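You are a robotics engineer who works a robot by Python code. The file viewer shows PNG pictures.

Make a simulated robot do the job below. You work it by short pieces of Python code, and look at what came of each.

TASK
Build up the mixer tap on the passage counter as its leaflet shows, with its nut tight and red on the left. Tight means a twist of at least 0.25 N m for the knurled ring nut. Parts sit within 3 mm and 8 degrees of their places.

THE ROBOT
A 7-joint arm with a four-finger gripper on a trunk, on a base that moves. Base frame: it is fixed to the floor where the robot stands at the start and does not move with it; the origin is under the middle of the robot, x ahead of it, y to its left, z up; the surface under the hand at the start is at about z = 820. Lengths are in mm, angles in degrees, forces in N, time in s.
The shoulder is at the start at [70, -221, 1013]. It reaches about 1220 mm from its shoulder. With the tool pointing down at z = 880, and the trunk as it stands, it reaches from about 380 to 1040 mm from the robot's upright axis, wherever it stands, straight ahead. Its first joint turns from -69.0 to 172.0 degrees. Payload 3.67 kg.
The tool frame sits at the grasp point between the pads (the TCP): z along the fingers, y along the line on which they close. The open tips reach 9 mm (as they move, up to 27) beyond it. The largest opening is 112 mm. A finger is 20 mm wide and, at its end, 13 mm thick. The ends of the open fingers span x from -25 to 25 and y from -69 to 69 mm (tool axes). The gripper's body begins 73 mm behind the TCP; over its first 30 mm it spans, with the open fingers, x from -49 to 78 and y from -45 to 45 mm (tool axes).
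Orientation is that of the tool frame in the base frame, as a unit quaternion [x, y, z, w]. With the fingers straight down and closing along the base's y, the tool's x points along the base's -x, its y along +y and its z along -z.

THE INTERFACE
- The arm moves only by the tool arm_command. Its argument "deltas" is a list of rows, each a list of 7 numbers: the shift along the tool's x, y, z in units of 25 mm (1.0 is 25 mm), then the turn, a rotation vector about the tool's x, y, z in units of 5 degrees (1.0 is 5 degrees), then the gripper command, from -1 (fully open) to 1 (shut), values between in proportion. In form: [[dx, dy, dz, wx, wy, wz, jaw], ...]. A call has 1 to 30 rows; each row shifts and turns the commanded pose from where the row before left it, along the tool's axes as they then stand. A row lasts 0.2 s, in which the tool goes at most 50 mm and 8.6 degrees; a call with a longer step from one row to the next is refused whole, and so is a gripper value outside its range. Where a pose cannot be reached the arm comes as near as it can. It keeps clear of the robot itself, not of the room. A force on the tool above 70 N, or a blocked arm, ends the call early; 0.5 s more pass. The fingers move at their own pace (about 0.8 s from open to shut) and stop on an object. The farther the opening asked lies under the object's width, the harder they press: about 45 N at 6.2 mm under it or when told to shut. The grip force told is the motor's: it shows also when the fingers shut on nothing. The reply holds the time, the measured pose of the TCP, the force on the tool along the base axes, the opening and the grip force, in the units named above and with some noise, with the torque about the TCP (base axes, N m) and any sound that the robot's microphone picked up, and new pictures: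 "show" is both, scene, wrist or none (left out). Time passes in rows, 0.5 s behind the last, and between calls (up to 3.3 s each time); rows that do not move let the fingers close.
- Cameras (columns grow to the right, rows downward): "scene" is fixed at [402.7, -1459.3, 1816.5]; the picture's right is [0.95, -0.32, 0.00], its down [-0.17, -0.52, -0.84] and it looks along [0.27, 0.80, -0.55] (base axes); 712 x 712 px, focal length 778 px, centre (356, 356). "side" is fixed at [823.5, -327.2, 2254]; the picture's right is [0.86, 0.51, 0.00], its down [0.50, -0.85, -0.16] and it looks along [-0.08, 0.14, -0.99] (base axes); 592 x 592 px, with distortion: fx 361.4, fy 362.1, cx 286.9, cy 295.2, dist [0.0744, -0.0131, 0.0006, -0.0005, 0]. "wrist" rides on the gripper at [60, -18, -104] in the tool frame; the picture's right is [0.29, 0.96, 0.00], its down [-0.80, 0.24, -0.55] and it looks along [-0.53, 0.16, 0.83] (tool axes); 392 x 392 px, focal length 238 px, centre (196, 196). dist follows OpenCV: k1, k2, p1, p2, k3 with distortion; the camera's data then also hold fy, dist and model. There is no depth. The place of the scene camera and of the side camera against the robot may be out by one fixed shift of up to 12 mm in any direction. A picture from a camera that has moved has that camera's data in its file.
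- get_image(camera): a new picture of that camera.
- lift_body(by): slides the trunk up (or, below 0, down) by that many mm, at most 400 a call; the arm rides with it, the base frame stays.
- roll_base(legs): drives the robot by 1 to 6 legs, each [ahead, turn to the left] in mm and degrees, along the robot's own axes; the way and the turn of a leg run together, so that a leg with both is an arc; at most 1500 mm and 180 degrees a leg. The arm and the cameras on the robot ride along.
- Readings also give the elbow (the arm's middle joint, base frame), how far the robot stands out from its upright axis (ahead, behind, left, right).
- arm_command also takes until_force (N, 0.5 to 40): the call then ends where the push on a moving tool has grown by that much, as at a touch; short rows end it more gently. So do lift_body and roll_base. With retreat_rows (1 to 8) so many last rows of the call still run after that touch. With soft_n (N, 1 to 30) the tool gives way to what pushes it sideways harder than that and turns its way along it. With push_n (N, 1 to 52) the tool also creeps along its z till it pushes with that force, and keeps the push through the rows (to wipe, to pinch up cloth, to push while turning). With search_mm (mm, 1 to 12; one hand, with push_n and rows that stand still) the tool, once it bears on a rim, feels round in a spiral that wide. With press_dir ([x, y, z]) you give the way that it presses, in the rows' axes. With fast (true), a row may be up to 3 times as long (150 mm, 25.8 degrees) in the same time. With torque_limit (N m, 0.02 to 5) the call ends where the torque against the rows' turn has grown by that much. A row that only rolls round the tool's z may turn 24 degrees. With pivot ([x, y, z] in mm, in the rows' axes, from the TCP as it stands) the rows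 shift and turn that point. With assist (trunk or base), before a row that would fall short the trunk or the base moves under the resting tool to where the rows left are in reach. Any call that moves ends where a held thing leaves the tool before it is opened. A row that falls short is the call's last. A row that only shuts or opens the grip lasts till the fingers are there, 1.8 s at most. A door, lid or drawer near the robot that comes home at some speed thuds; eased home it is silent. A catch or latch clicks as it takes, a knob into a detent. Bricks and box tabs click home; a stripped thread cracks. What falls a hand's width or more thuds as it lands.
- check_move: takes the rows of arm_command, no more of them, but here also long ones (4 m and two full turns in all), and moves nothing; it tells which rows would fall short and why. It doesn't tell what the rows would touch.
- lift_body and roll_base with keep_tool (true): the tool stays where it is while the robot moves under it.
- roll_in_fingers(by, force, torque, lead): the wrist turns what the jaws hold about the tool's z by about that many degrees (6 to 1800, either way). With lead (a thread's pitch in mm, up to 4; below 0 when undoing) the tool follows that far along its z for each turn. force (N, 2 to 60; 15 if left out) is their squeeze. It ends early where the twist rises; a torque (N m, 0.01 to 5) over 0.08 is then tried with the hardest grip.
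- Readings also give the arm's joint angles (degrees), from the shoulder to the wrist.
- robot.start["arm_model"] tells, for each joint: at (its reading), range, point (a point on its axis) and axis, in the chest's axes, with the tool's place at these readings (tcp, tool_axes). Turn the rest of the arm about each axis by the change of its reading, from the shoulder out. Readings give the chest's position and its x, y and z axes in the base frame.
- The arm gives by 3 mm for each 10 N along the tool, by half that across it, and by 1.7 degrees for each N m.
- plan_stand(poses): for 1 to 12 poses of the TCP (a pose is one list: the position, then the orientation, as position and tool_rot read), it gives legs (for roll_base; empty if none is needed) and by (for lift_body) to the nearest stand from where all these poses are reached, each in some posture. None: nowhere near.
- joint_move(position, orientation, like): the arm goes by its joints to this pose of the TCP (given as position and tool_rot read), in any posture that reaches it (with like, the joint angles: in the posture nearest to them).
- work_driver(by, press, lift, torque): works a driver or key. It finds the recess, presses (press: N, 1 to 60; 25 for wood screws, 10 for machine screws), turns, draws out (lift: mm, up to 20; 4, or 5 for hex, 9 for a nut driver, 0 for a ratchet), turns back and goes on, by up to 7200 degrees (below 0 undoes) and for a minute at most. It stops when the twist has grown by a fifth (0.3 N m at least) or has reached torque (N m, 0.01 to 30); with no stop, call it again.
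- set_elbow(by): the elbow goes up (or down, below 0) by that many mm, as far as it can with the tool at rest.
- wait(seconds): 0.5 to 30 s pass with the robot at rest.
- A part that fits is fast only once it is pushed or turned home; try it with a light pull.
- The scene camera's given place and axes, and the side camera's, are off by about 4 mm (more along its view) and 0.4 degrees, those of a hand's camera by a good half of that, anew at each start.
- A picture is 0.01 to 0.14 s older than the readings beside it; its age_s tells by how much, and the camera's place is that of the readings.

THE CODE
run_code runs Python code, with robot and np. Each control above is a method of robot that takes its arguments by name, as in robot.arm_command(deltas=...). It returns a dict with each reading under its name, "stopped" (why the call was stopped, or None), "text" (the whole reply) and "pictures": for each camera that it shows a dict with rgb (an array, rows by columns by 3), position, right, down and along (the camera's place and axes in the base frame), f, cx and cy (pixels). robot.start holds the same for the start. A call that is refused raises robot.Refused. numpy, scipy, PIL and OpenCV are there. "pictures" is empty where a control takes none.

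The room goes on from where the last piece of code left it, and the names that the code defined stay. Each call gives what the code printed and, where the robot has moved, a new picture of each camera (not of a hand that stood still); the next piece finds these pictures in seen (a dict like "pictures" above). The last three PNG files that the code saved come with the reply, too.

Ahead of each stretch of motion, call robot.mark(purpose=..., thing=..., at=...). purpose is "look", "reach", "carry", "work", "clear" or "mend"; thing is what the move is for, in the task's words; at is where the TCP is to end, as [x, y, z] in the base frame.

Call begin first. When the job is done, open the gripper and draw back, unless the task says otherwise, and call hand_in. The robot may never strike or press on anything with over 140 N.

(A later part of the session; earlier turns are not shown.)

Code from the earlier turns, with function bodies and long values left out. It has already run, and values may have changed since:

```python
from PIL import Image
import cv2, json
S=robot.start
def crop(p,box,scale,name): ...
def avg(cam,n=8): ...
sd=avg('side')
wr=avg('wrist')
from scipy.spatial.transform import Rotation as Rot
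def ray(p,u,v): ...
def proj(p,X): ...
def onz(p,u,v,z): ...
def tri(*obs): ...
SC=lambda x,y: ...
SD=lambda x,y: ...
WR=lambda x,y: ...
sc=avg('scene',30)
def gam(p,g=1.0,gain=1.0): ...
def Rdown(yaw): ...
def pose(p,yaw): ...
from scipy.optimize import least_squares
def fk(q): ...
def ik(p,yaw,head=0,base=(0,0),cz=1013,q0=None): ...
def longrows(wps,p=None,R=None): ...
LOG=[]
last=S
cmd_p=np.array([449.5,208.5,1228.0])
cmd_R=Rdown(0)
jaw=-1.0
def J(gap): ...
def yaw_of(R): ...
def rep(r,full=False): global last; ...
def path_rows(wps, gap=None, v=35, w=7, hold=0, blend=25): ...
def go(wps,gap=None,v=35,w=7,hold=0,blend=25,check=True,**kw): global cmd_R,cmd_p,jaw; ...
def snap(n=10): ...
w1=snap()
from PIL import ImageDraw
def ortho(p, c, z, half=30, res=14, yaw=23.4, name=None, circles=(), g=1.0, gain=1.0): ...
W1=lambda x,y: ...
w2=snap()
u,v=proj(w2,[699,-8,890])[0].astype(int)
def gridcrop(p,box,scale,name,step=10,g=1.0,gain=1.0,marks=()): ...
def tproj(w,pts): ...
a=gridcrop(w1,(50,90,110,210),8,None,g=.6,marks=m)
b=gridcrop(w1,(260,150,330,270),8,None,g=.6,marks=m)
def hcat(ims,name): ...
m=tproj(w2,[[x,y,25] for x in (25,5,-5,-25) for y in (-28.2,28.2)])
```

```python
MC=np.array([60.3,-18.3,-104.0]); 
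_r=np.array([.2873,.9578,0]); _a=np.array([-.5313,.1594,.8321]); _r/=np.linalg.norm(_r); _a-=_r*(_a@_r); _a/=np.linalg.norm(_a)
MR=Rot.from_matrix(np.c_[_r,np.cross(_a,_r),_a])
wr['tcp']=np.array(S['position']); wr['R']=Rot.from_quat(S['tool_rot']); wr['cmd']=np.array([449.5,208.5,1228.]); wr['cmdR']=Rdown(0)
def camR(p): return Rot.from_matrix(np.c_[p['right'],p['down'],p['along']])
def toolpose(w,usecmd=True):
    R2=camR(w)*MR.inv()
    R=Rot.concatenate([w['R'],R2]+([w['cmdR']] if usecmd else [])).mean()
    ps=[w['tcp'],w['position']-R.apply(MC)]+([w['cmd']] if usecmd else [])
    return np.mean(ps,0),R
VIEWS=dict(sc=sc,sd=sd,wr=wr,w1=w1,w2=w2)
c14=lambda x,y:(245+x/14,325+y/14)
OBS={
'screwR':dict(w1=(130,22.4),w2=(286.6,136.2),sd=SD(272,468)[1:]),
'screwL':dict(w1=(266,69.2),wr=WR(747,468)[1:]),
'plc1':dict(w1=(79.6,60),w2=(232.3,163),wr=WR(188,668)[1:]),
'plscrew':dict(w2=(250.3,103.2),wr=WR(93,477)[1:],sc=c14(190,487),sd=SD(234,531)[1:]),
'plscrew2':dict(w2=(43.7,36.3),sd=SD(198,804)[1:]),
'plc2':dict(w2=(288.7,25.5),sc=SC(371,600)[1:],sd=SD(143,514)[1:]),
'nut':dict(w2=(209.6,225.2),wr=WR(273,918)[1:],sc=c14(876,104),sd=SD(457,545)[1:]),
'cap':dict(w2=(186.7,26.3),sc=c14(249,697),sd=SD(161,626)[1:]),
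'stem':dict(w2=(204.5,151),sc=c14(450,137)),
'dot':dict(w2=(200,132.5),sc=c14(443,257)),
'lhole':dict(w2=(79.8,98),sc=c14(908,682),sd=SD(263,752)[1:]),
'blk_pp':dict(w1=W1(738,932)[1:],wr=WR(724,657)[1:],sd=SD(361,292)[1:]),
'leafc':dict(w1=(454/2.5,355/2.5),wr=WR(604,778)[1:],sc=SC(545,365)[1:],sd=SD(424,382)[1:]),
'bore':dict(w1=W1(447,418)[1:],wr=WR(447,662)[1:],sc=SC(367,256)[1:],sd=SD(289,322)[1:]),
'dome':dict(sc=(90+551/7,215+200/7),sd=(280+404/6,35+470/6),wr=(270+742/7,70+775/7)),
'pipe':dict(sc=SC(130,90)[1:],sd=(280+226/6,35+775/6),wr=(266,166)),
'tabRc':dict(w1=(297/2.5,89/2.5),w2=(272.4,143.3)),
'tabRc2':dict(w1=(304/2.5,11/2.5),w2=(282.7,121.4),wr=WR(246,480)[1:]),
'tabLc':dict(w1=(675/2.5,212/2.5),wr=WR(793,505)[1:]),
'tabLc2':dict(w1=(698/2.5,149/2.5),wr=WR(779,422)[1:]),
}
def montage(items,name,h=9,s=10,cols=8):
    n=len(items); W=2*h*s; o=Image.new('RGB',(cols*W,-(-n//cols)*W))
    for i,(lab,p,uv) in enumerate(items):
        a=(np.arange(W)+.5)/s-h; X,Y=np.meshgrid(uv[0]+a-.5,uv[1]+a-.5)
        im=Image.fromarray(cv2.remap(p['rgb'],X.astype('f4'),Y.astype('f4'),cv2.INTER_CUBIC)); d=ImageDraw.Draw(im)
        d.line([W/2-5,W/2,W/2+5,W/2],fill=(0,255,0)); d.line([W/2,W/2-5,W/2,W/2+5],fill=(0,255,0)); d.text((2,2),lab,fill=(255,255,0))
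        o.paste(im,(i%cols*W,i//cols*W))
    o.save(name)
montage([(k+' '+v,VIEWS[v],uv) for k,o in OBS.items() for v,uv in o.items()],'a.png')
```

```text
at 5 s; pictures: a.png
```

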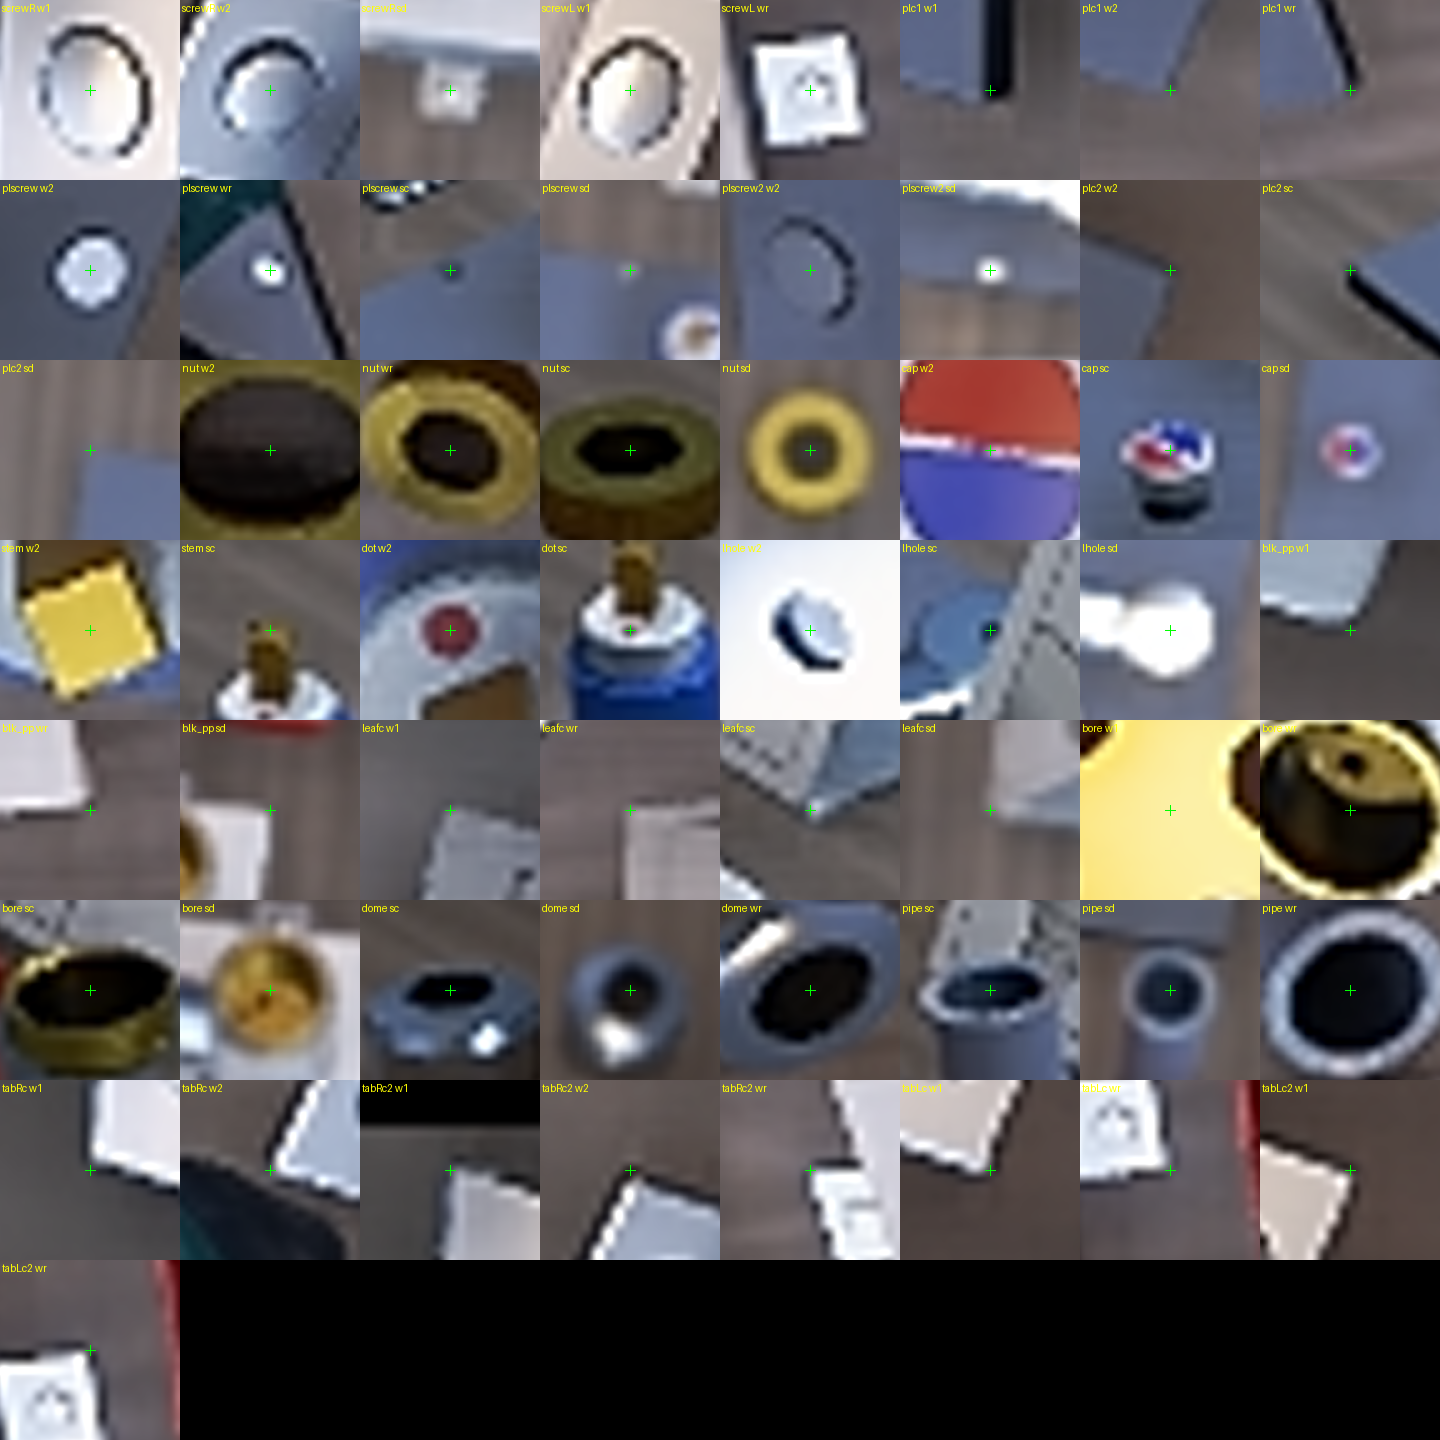

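```python
def nudge(k,v,dx,dy): a=OBS[k][v]; OBS[k][v]=(a[0]+dx,a[1]+dy)
nudge('plc1','w1',-.6,.8); nudge('tabRc','w1',0.2,-1.2); nudge('plscrew','wr',-.2,0); nudge('screwR','w1',.3,.2); nudge('screwL','w1',0,.5); nudge('screwL','wr',.3,0); nudge('cap','w2',0,.1); nudge('lhole','w2',.3,0);nudge('pipe','wr',.6,.2);nudge('dot','w2',.1,0)
# finger corners: (sign x, inner/outer, sign y) -> pixel
FING={112:[((1,1,-1),(95.0,102.3)),((1,0,-1),(93.0,140.5)),((-1,0,-1),(91.8,161)),((-1,1,-1),(90,190.5)),((1,1,1),(312.5,166.3)),((1,0,1),(293.2,196)),((-1,0,1),(285.2,209.7)),((-1,1,1),(269.6,233.7))],
56.4:[((1,1,-1),(159.3,112)),((-1,0,-1),(149.2,161)),((1,1,1),(258,141.2)),((1,0,1),(243.8,170.8)),((-1,0,1),(237.6,184.5)),((-1,1,1),(226.8,208.5))]}
def wcam(w,mp,dp=np.zeros(6),usecmd=True):
    p,R=w['pose'] if 'pose' in w else toolpose(w,usecmd)
    p=p+dp[:3]; R=Rot.from_rotvec(dp[3:],degrees=True)*R
    M=(R*MR*Rot.from_rotvec(mp[3:],degrees=True)).as_matrix()
    return dict(w,position=p+R.apply(MC+mp[:3]),right=M[:,0],down=M[:,1],along=M[:,2],pose=(p,R))
def fcam(c,d):
    M=(camR(c)*Rot.from_rotvec(d[3:],degrees=True)).as_matrix()
    return dict(c,position=c['position']+d[:3],right=M[:,0],down=M[:,1],along=M[:,2])
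def tcam(w,mp): return wcam(dict(w,pose=(np.zeros(3),Rot.identity())),mp)
def bundle(verbose=True):
    global MP,CAM,PT
    wn=[k for k in VIEWS if k[0]=='w']; ks=list(OBS)
    for k in wn:
        if 'pose' not in VIEWS[k]: VIEWS[k]['pose']=toolpose(VIEWS[k])
    X0=np.concatenate([tri(*[(VIEWS[v],*uv) for v,uv in OBS[k].items()])[0] for k in ks])
    nf=len(FING); f0=np.r_[5,25,[t for g in FING for t in (g/2,9 if g>100 else 25)]]
    o1=21+6*len(wn); o2=o1+len(f0)
    def cams(x):
        C=dict(sc=fcam(sc,x[6:12]+np.r_[x[18:21],0,0,0]),sd=fcam(sd,x[12:18]+np.r_[x[18:21],0,0,0]))
        for i,k in enumerate(wn): C[k]=wcam(VIEWS[k],x[:6],x[21+6*i:27+6*i])
        return C
    def f(x):
        C=cams(x); X=x[o2:].reshape(-1,3); r=[]
        for v in C:
            ii=[i for i,k in enumerate(ks) if v in OBS[k]]
            if ii: r.append(((proj(C[v],X[ii])-np.array([OBS[ks[i]][v] for i in ii]))/0.35).ravel())
        ff=x[o1:o2]; tc=tcam(w1,x[:6])
        for j,(g,L) in enumerate(FING.items()):
            r.append(((proj(tc,[[s[0]*ff[s[1]],s[2]*ff[2+2*j],ff[3+2*j]] for s,uv in L])-np.array([uv for s,uv in L]))/0.5).ravel())
        r.append((ff-f0)/np.r_[1,.6,[t for g in FING for t in (.5,.6 if g>100 else 4)]])
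        r.append(x[:6]/[1.5,1.5,1.5,.2,.2,.2]); r.append(x[6:18]/([4,4,4,.4,.4,.4]*2)); r.append(x[18:21]/6); r.append(x[21:o1]/([.35,.35,.35,.07,.07,.07]*len(wn)))
        return np.concatenate(r)
    s=least_squares(f,np.r_[np.zeros(o1),f0,X0],loss='soft_l1',f_scale=2)
    x=s.x; sg=np.sqrt(np.diag(np.linalg.inv(s.jac.T@s.jac)))
    MP=x[:6]; CAM=cams(x); PT=dict(zip(ks,x[o2:].reshape(-1,3)))
    print('mount',MP,sg[:6],'fingers',x[o1:o2],'rms',np.sqrt(np.mean(s.fun**2)))
    if verbose:
        print(x[6:21]); print(x[21:o1].reshape(-1,6))
        for i,k in enumerate(ks): print(k,PT[k],sg[o2+3*i:o2+3*i+3],{v:tuple(float(t) for t in (proj(CAM[v],PT[k])[0]-uv).round(1)) for v,uv in OBS[k].items()})
bundle()
```

```text
mount [ 0.99 -0.5  -0.52  0.14 -0.13 -0.03] [0.49 0.3  0.86 0.11 0.11 0.08] fingers [ 5.23 24.72 55.87  9.07 28.23 24.78] rms 0.5609309328394845
[ 1.67 -0.18  0.81 -0.43 -0.24  0.04 -0.07  1.62 -1.63 -0.1   0.02  0.02  3.68  3.28 -1.79]
[[-0.09 -0.06 -0.06  0.01  0.02  0.02]
 [ 0.1   0.1   0.17 -0.01  0.   -0.04]
 [-0.02 -0.06 -0.1  -0.   -0.02 -0.  ]]
screwR [656.46  76.89 823.18] [0.56 0.6  1.31] {'w1': (-0.1, 0.1), 'w2': (0.1, -0.1), 'sd': (0.1, -0.1)}
screwL [603.41 200.43 822.61] [0.65 0.76 2.01] {'w1': (-0.0, -0.1), 'wr': (0.1, 0.1)}
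plc1 [713.92  54.33 824.74] [0.62 0.6  1.35] {'w1': (-0.1, -0.0), 'w2': (0.0, -0.2), 'wr': (0.3, 0.4)}
plscrew [657.9   23.04 826.27] [0.58 0.66 1.54] {'w2': (0.1, -0.1), 'wr': (0.1, 0.1), 'sc': (0.2, -0.1), 'sd': (0.1, 0.4)}
plscrew2 [ 730.94 -147.85  826.21] [1.04 1.17 2.71] {'w2': (0.0, -0.0), 'sd': (0.2, -0.0)}
plc2 [596.29   3.29 824.05] [0.68 0.68 1.75] {'w2': (-0.1, 0.1), 'sc': (-0.4, -0.1), 'sd': (-0.3, -0.0)}
nut [791.94  89.36 833.8 ] [0.86 0.86 1.58] {'w2': (0.0, 0.2), 'wr': (-0.0, -0.0), 'sc': (-0.1, 0.2), 'sd': (-0.0, 0.2)}
cap [649.95 -59.81 840.49] [0.57 0.57 1.64] {'w2': (0.0, -0.0), 'sc': (-0.0, -0.0), 'sd': (0.1, 0.1)}
stem [700.47  -0.25 899.  ] [0.69 0.69 1.82] {'w2': (0.0, -0.1), 'sc': (0.2, -0.1)}
dot [696.29  -7.81 881.61] [0.64 0.63 1.79] {'w2': (0.0, -0.0), 'sc': (0.1, -0.0)}
lhole [747.61 -98.81 847.47] [0.79 0.65 1.57] {'w2': (0.0, -0.0), 'sc': (0.5, 0.0), 'sd': (-0.6, -0.6)}
blk_pp [649.6  205.61 848.43] [0.64 0.84 2.2 ] {'w1': (0.1, 0.1), 'wr': (-0.2, -0.3), 'sd': (0.0, 0.0)}
leafc [716.47 181.51 822.54] [0.8  0.77 1.79] {'w1': (-0.2, 0.1), 'wr': (0.2, 0.0), 'sc': (-0.6, 0.1), 'sd': (0.2, 0.2)}
bore [629.81 138.61 923.03] [0.48 0.48 1.46] {'w1': (0.0, 0.1), 'wr': (-0.6, -0.4), 'sc': (-0.1, 0.0), 'sd': (0.3, -0.3)}
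dome [535.18 674.05 845.06] [1.3  3.57 3.55] {'sc': (0.0, 0.1), 'sd': (-0.1, 0.0), 'wr': (0.1, 0.1)}
pipe [552.18 384.91 903.24] [0.94 1.38 2.13] {'sc': (0.1, -0.0), 'sd': (-0.1, 0.1), 'wr': (0.1, -0.0)}
tabRc [671.19  72.86 820.6 ] [0.57 0.6  1.33] {'w1': (-0.1, 0.1), 'w2': (0.1, -0.1)}
tabRc2 [649.88  63.46 819.6 ] [0.58 0.61 1.32] {'w1': (0.3, -0.5), 'w2': (-0.3, 0.4), 'wr': (0.2, 0.2)}
tabLc [610.06 214.14 822.93] [0.65 0.84 2.11] {'w1': (0.1, 0.1), 'wr': (-0.2, -0.2)}
tabLc2 [588.92 204.75 819.04] [0.67 0.76 1.92] {'w1': (0.0, 0.0), 'wr': (-0.1, -0.1)}
at 5 s; pictures: none, as the robot has not moved
```

```python
YC=23.2
def circ(c,r,z,n=90):
    a=np.linspace(0,2*np.pi,n,endpoint=False); return np.c_[c[0]+r*np.cos(a),c[1]+r*np.sin(a),np.full(n,z)]
def over(p,c,rz,name=None,half=40,scale=12,g=.8,gain=1.0,n=60):
    m=np.vstack([proj(p,circ(c,r_,z,n)) for r_,z in rz]); u,v=((m.min(0)+m.max(0))/2).astype(int)
    return gridcrop(p,(u-half,v-half,u+half,v+half),scale,name,marks=m,g=g,gain=gain)
cc=(700.5,-0.3)
rz=[(12,881.6),(12,874),(17.5,872),(17.5,830),(21,830)]
a=over(CAM['w2'],cc,rz,half=35,scale=12); b=over(CAM['sc'],cc,rz,half=21,scale=20,n=30)
hcat([a,b],'a.png')
hcat([ortho(CAM['w2'],cc,881.6,half=24,yaw=YC,circles=(12,)),ortho(CAM['w2'],cc,899,half=24,yaw=YC,circles=(6.36,))],'b.png')
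hcat([ortho(CAM['w1'],PT['bore'],923,half=28,yaw=YC,circles=(18.5,20.5)),ortho(CAM['w2'],PT['nut'],834,half=28,yaw=YC,circles=(12,22.5))],'c.png')
```

```text
at 5 s; pictures: a.png, b.png, c.png
```

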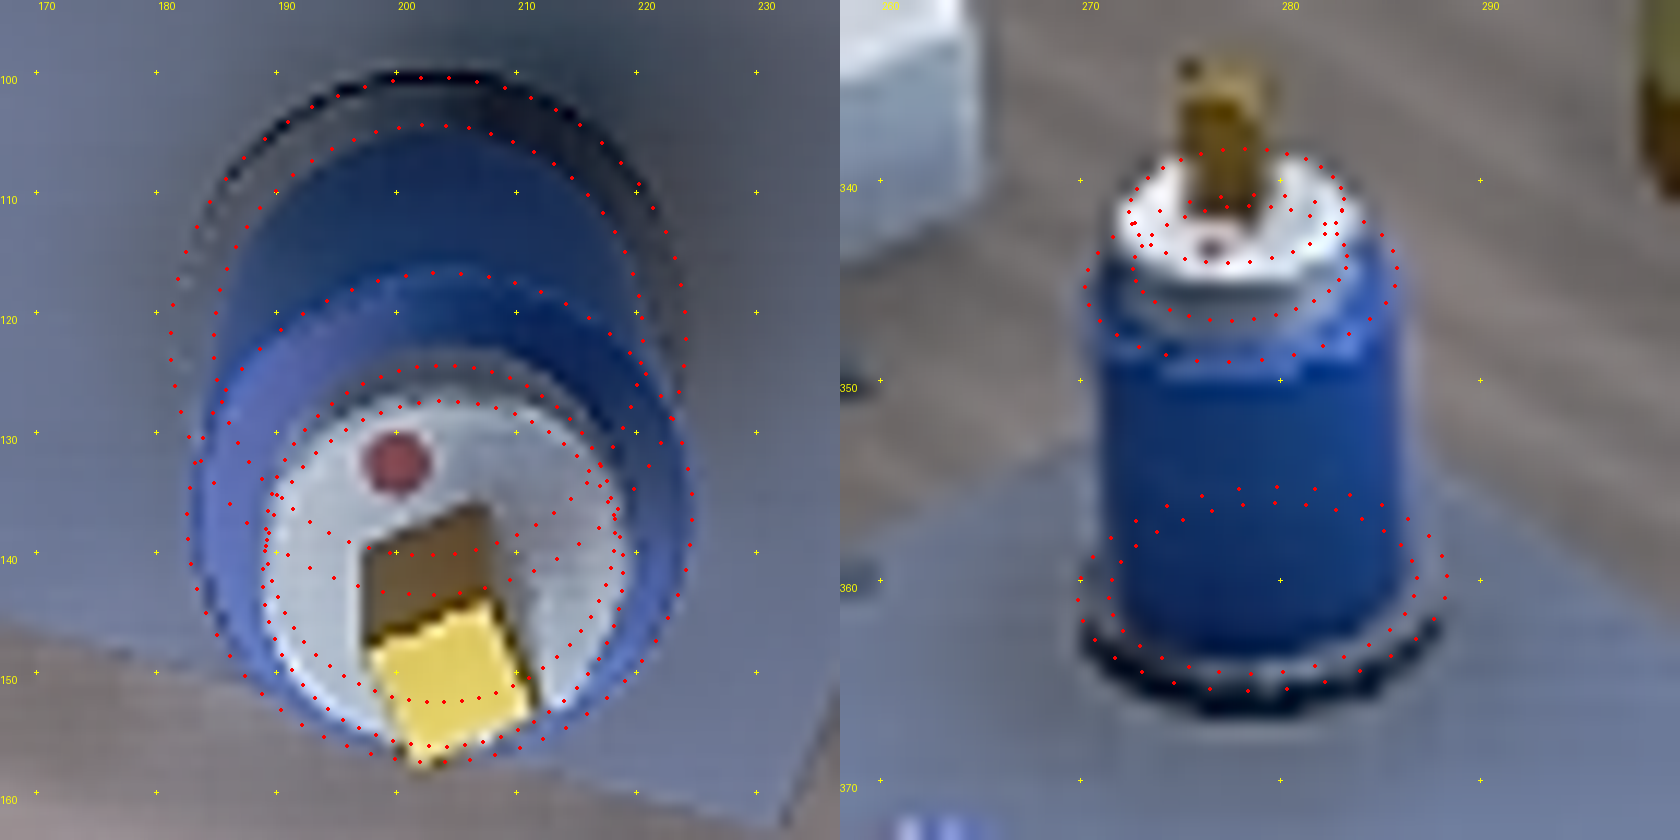

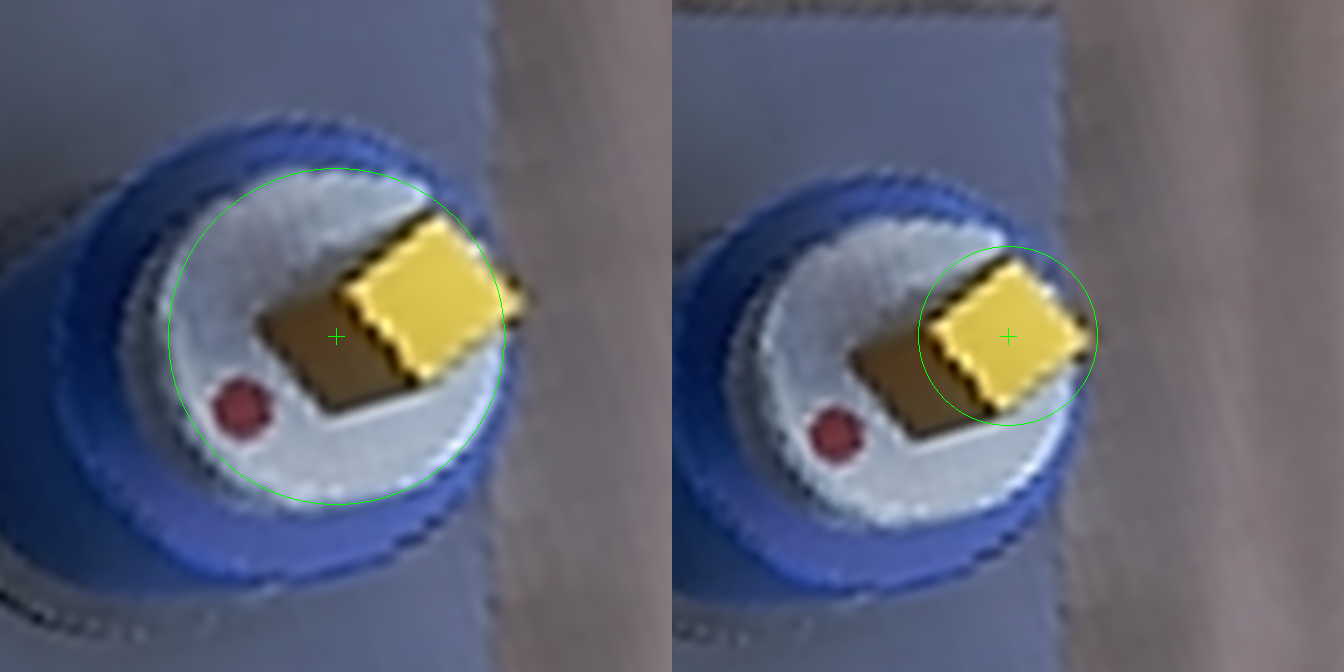

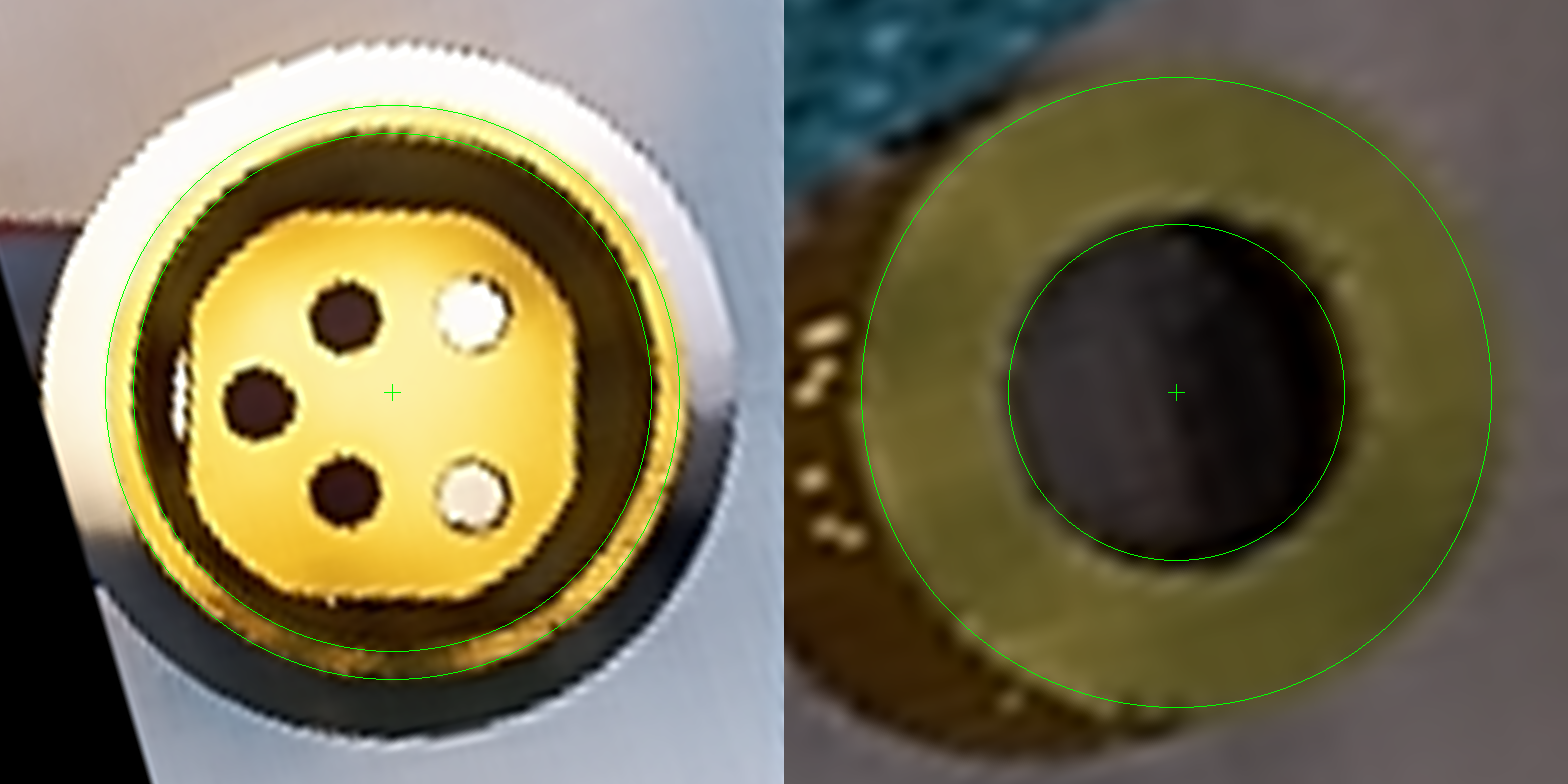

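```python
sc2=avg('scene',60); sd2=avg('side',60)
def nn(p,box,s,gain=1.6,sat=1):
    a=p['rgb'][box[1]:box[3],box[0]:box[2]].astype(float); m=a.mean(2,keepdims=True); a=(m+(a-m)*sat)*gain
    return Image.fromarray(a.clip(0,255).astype(np.uint8)).resize(((box[2]-box[0])*s,(box[3]-box[1])*s),Image.NEAREST)
hcat([nn(sc2,(580,366,602,390),26,sat=2),nn(sc2,(595,352,617,376),26,sat=2),nn(sc2,(500,414,522,438),26,sat=2)],'a.png')
hcat([nn(sd2,(332,448,358,470),26,1.3,sat=2),nn(sd2,(316,405,342,427),26,1.3,sat=2)],'b.png')
hcat([nn(sc2,(598,392,642,440),22,sat=2)],'c.png')
```

```text
at 5 s; pictures: a.png, b.png, c.png
```

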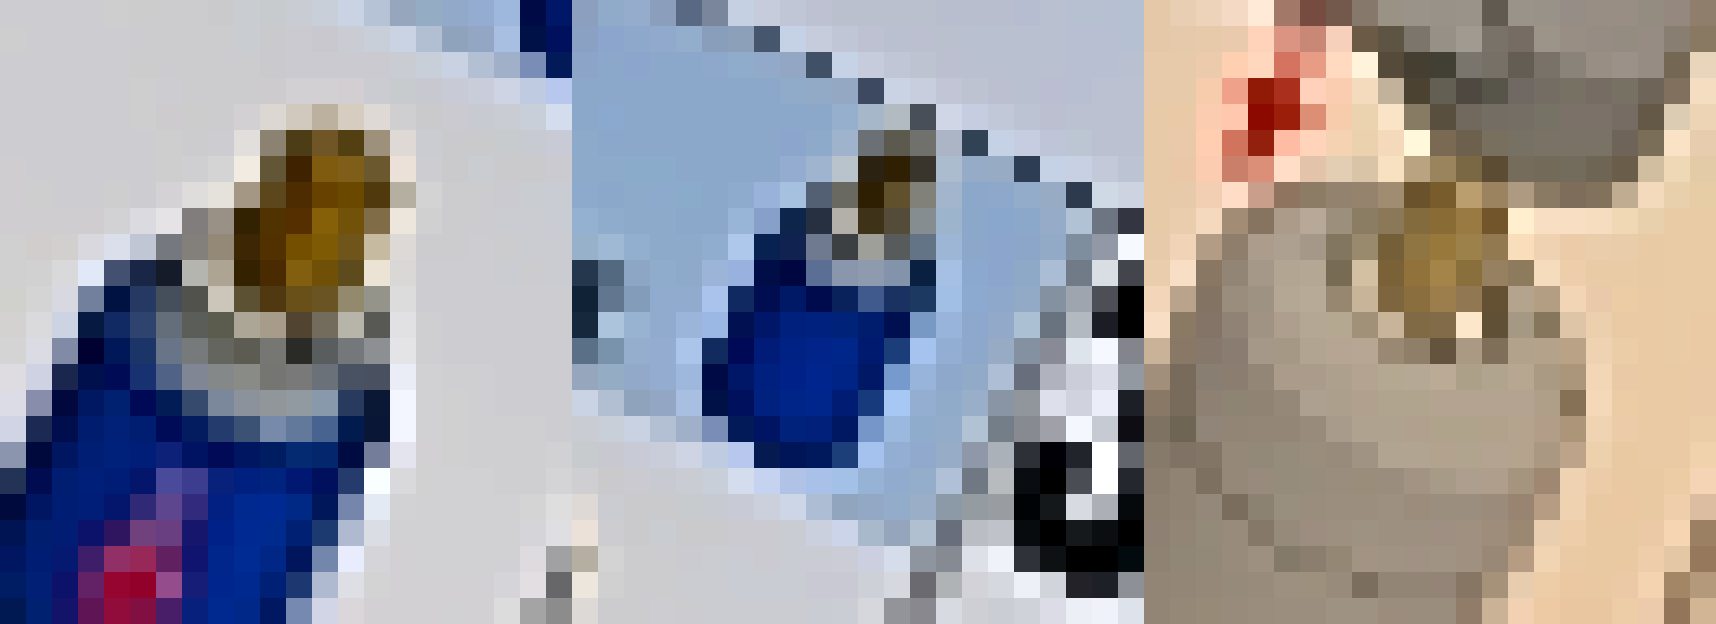

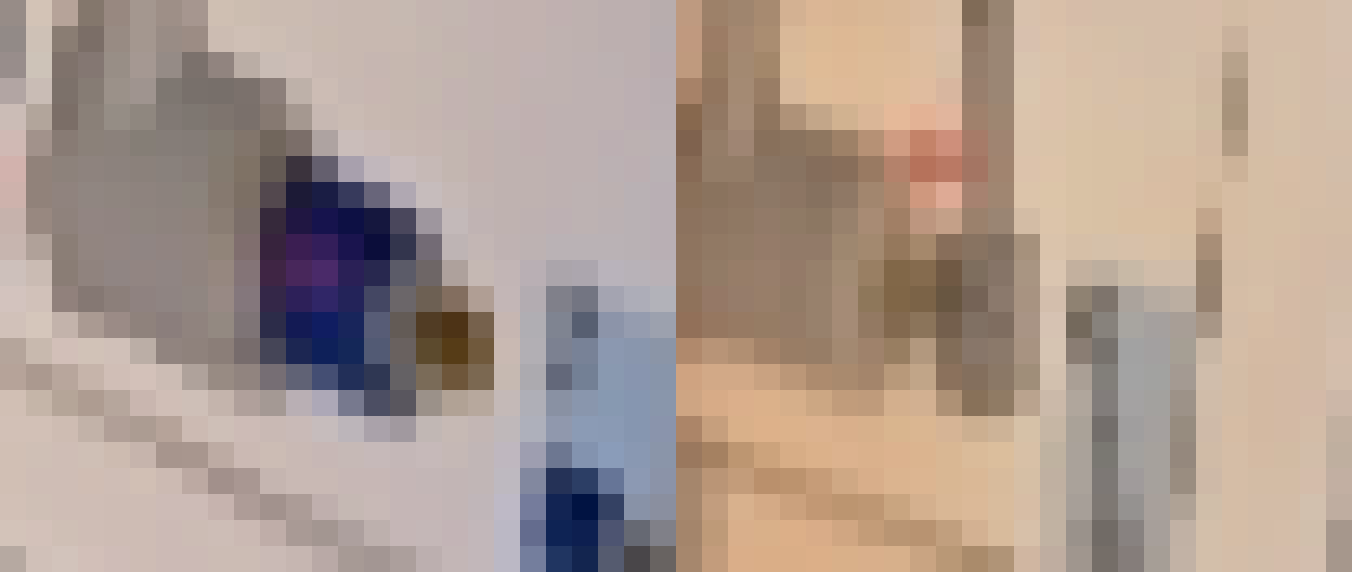

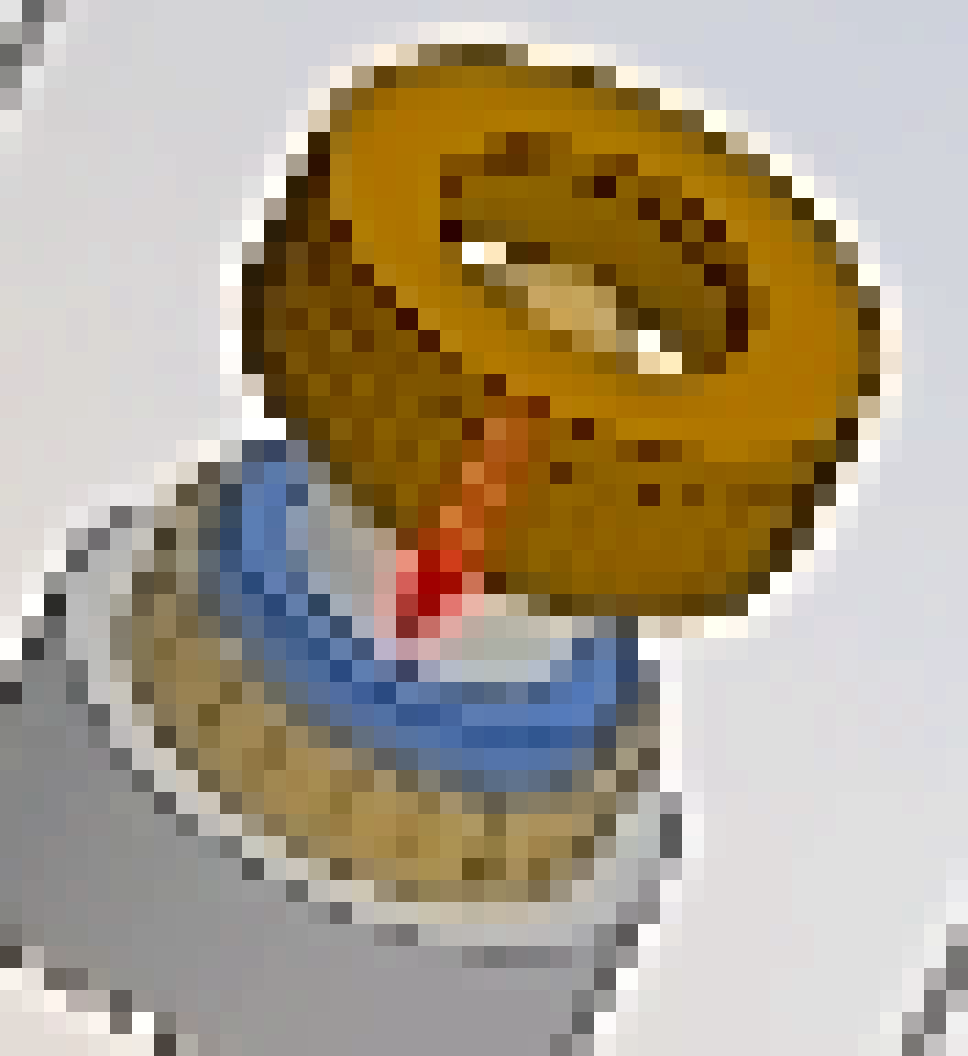

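```python
def grip(gap,n=1):
    global jaw
    jaw=J(gap); r=robot.arm_command(deltas=[[0,0,0,0,0,0,jaw]]*n); rep(r); return r
def wsnap(n=10,usecmd=True):
    w=snap(n); w['pose']=toolpose(w,usecmd); return w
robot.mark(purpose='reach',thing='blue cartridge',at=[700.4,-0.4,900])
r=go([([700.4,-0.4,930],23),([700.4,-0.4,900],23)],gap=42,v=20,blend=10)
w3=wsnap()
r=grip(0)
w4=wsnap()
hcat([ortho(wcam(w3,MP),cc,881.6,half=28,yaw=YC,circles=(12.2,)),ortho(wcam(w4,MP),cc,881.6,half=28,yaw=YC,circles=(12.2,))],'a.png')
```

```text
t 6.2 pos [701.4, -1.1, 900.2] cmd [700.4  -0.4 900. ] yaw 23.0 z-axis [ 0.02 -0.11] F [0.1, 0.0, 0.0] T [0.01, 0.0, -0.01] gap 42.7 grip 0.1 stopped None q [108.3, 29.3, 79.3, 103.6, 105.0, 85.0, -130.9] elbow [517.4, -444.9, 1152.2] {"joints allow a turn about the tool's z of": [340.0, -40.0]}
t 7.0 pos [699.3, -0.4, 900.9] cmd [700.4  -0.4 900. ] yaw 23.1 z-axis [0.22 0.05] F [-0.6, 0.8, 2.8] T [-0.03, 0.04, 0.0] gap 22.9 grip 44.9 stopped None q [108.3, 29.4, 79.4, 103.7, 105.1, 84.9, -130.8] elbow [517.4, -444.9, 1152.2] {'mean force': [-0.23, 0.33, 1.55], "joints allow a turn about the tool's z of": [340.0, -40.0]}
at 7 s; pictures: scene, wrist, side, a.png
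```

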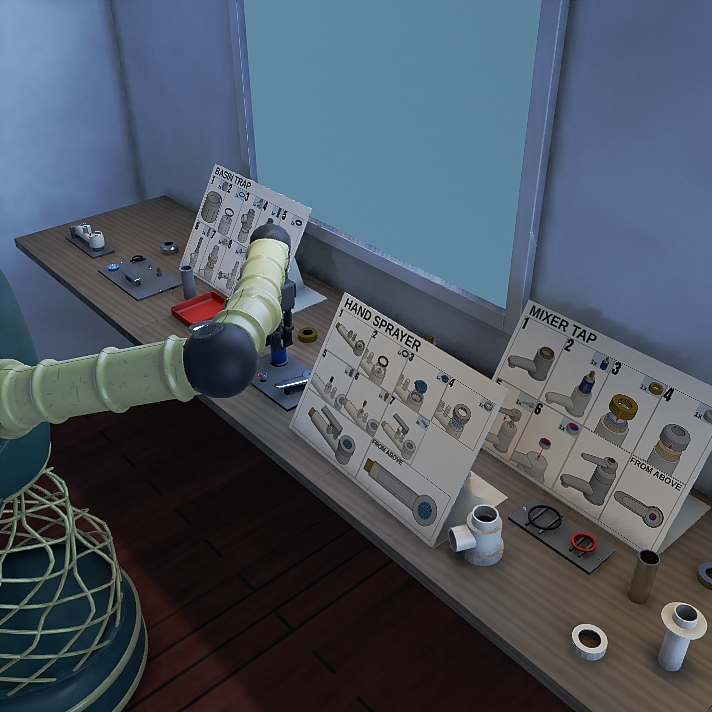

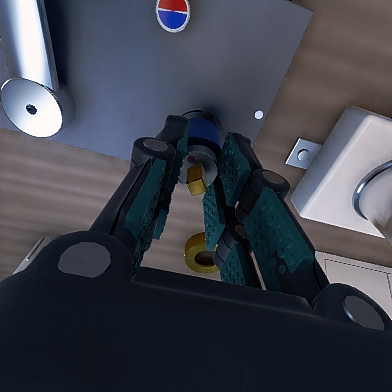

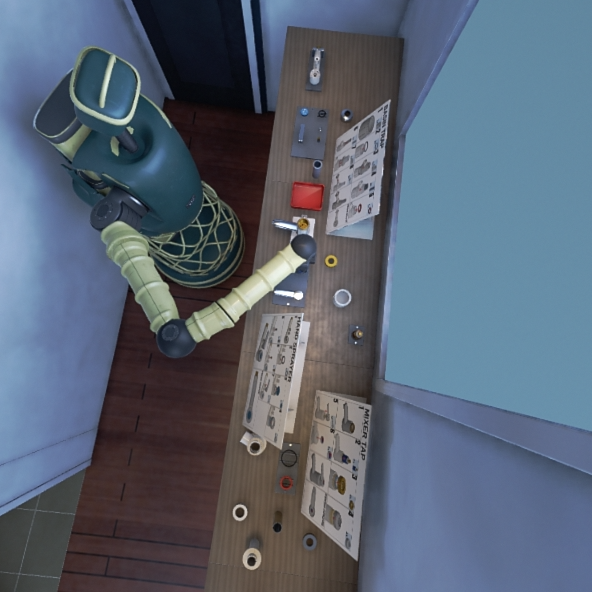

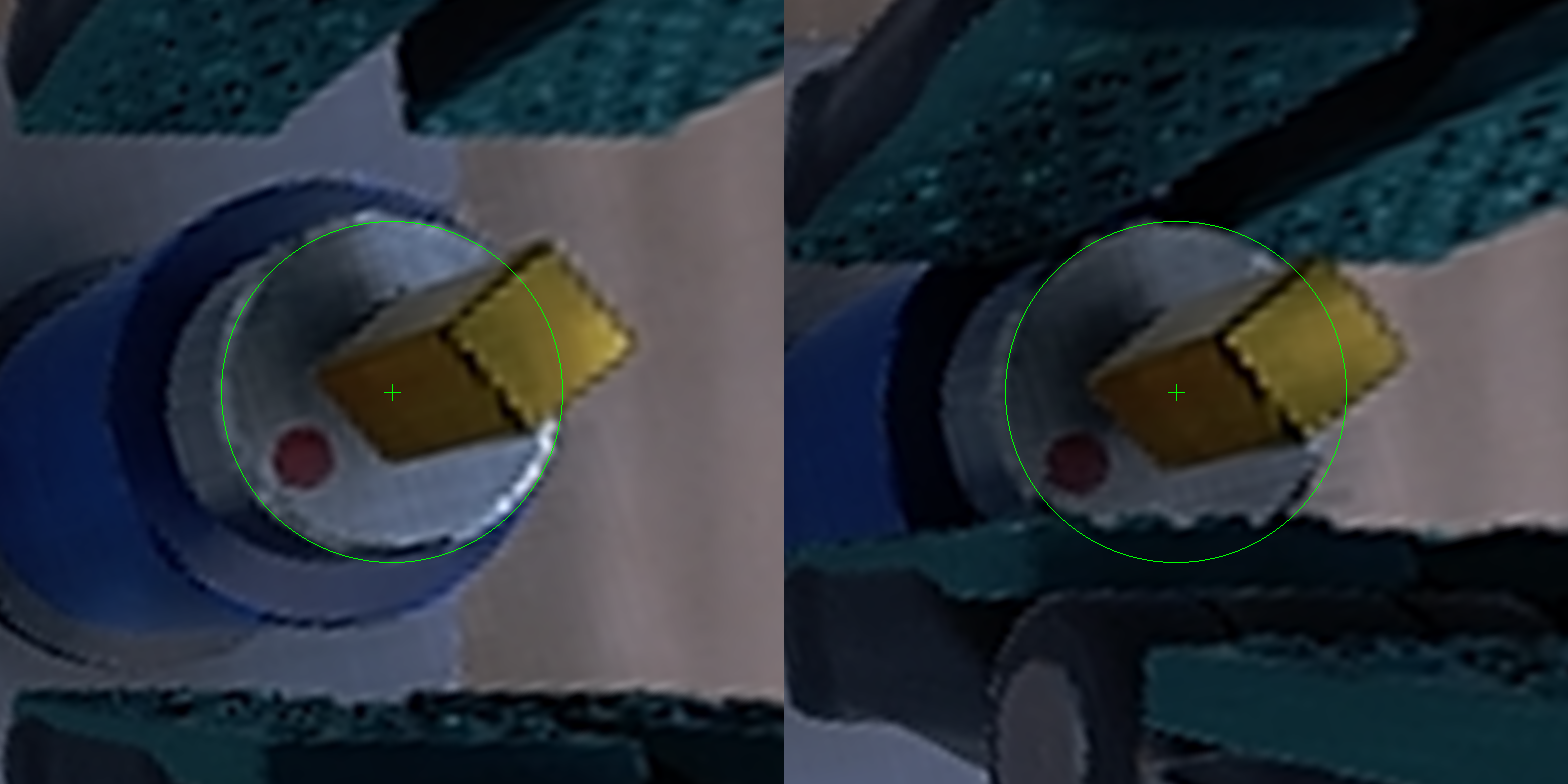

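```python
B=np.array([630.0,138.6])
robot.mark(purpose='carry',thing='blue cartridge',at=[B[0],B[1],955])
r=go([([700.4,-0.4,935],23),([690,20,1018],-20),([B[0],B[1],1018],-106)],w=7.5,hold=1)
w5=wsnap()
t4=tcam(w4,MP); t5=tcam(w5,MP)
hcat([gridcrop(w4,(160,95,240,205),8,None,g=.6),gridcrop(w5,(160,95,240,205),8,None,g=.6)],'a.png')
ortho(wcam(w5,MP),B,923,half=32,yaw=YC,circles=(18.5,20.5),name='b.png',g=.7)
```

```text
t 11.8 pos [629.5, 138.0, 1016.6] cmd [ 630.   138.6 1018. ] yaw -105.8 z-axis [0.02 0.16] F [0.2, -0.2, -0.2] T [-0.02, -0.01, 0.02] gap 22.9 grip 44.5 stopped None q [129.2, 13.5, 69.9, 99.6, 126.8, 76.7, 0.5] elbow [473.8, -307.6, 1326.6] {"joints allow a turn about the tool's z of": [200.0, -180.0]}
at 12 s; pictures: scene, wrist, side, a.png, b.png
```

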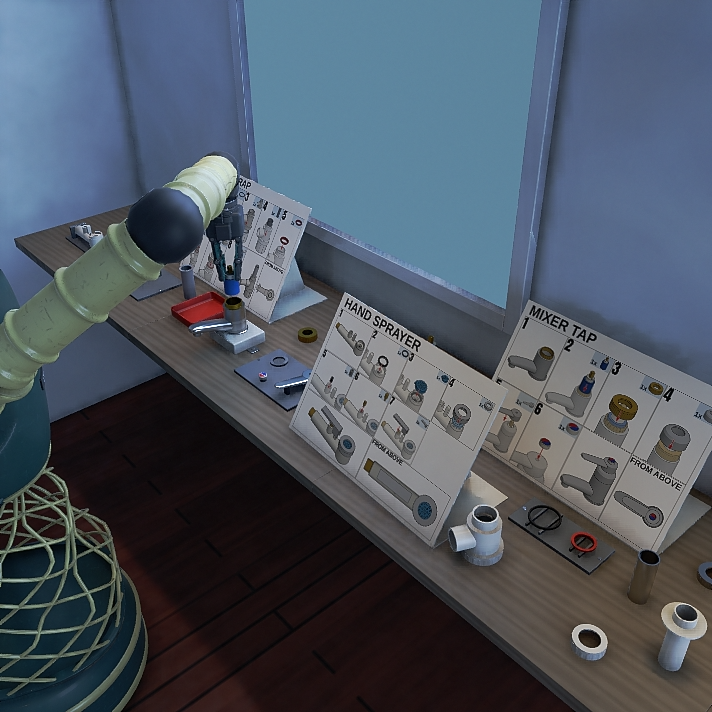

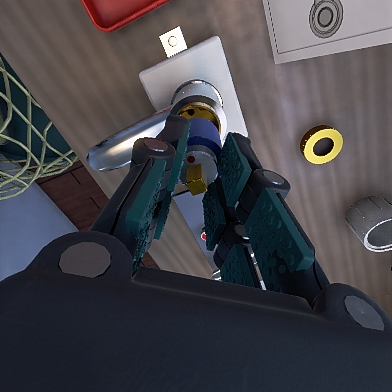

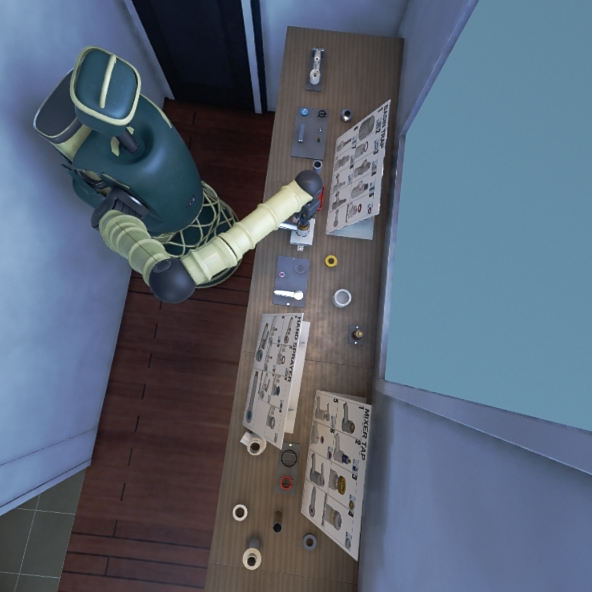

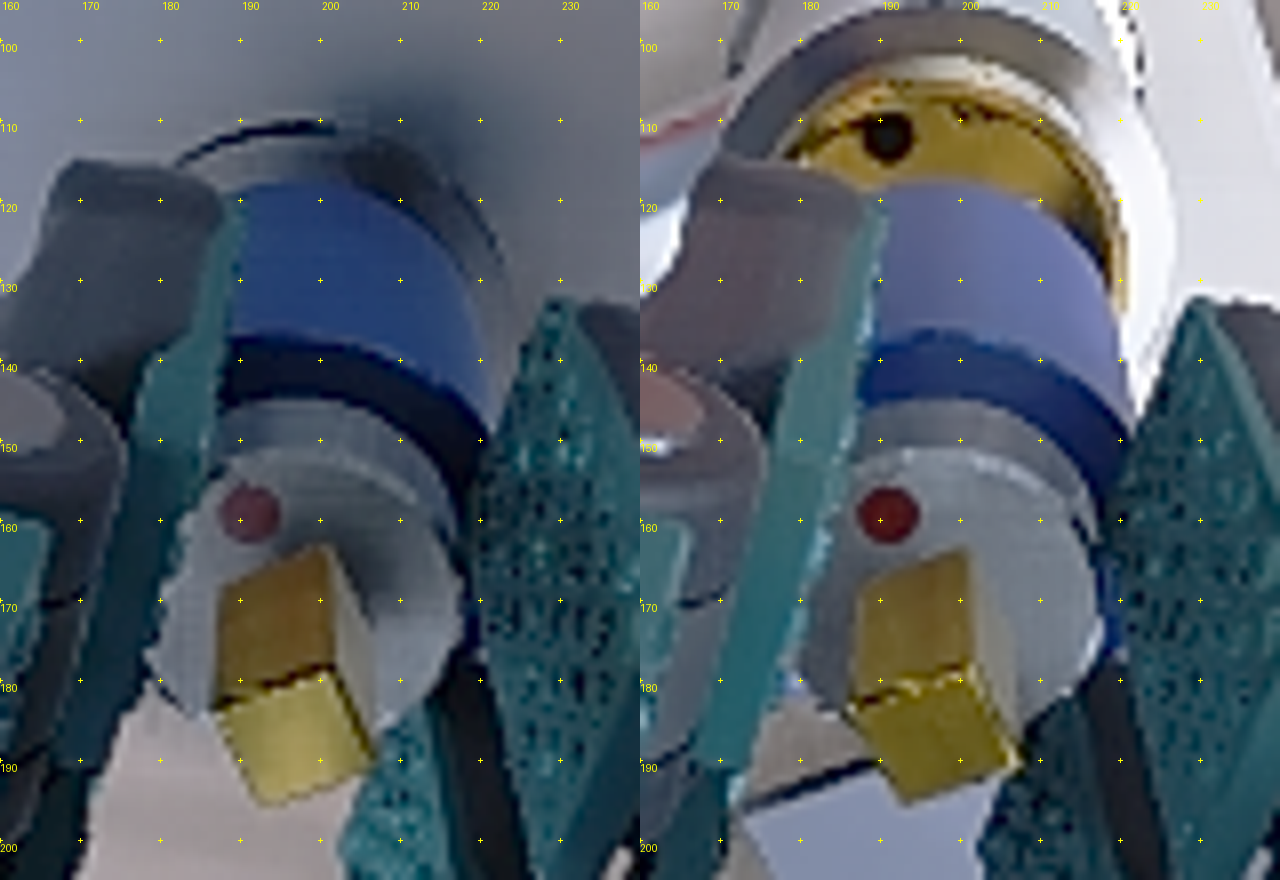

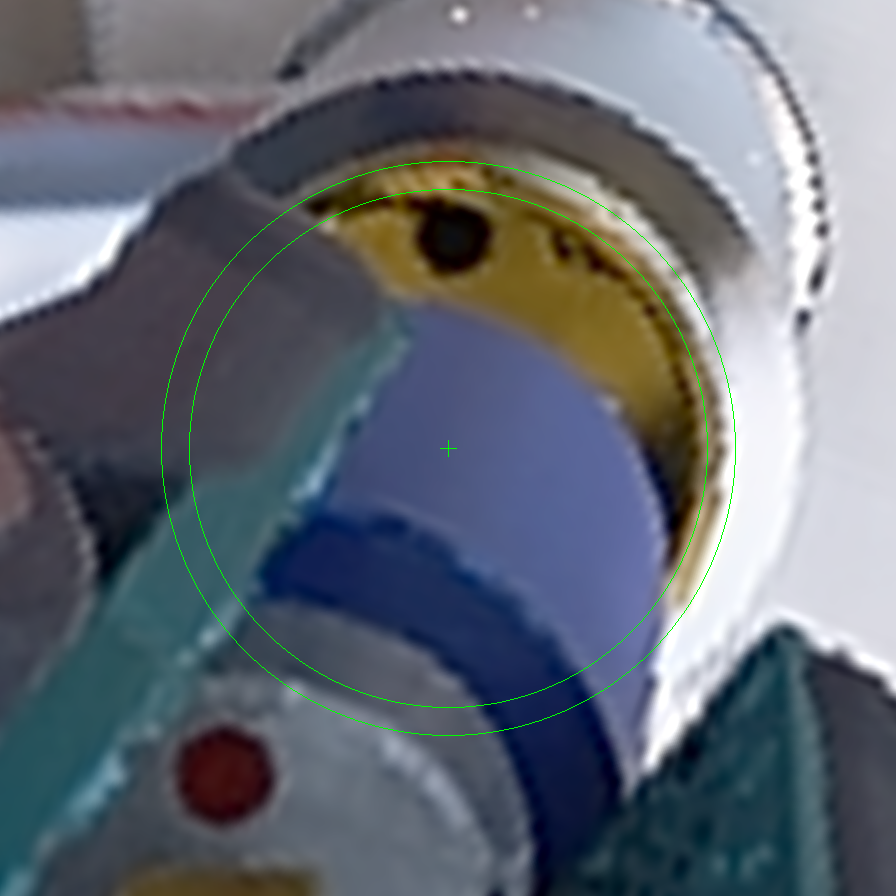

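```python
VIEWS.update(w3=w3,w5=w5)
OBS['portL']=dict(w1=W1(529,391)[1:],w5=(191,112.2))
new=[]
for v,ks in dict(w3=['screwR','plscrew','plc2','cap','stem','dot','lhole','tabRc','tabRc2'],w5=['screwL','nut','tabLc','tabLc2','leafc']).items():
    c=wcam(VIEWS[v],MP)
    for k in ks:
        OBS[k][v]=tuple(proj(c,PT[k])[0]); new.append((k,v))
new+=[('portL','w1'),('portL','w5')]
montage([(k+' '+v,VIEWS[v],OBS[k][v]) for k,v in new],'a.png',h=15,s=10,cols=4)
sc3=avg('scene',20); sc3=dict(CAM['sc'],rgb=sc3['rgb'])
over(sc3,B,[(17.5,946),(18.3,923)],name='b.png',half=30,scale=15,n=30)
```

```text
at 12 s; pictures: a.png, b.png
```

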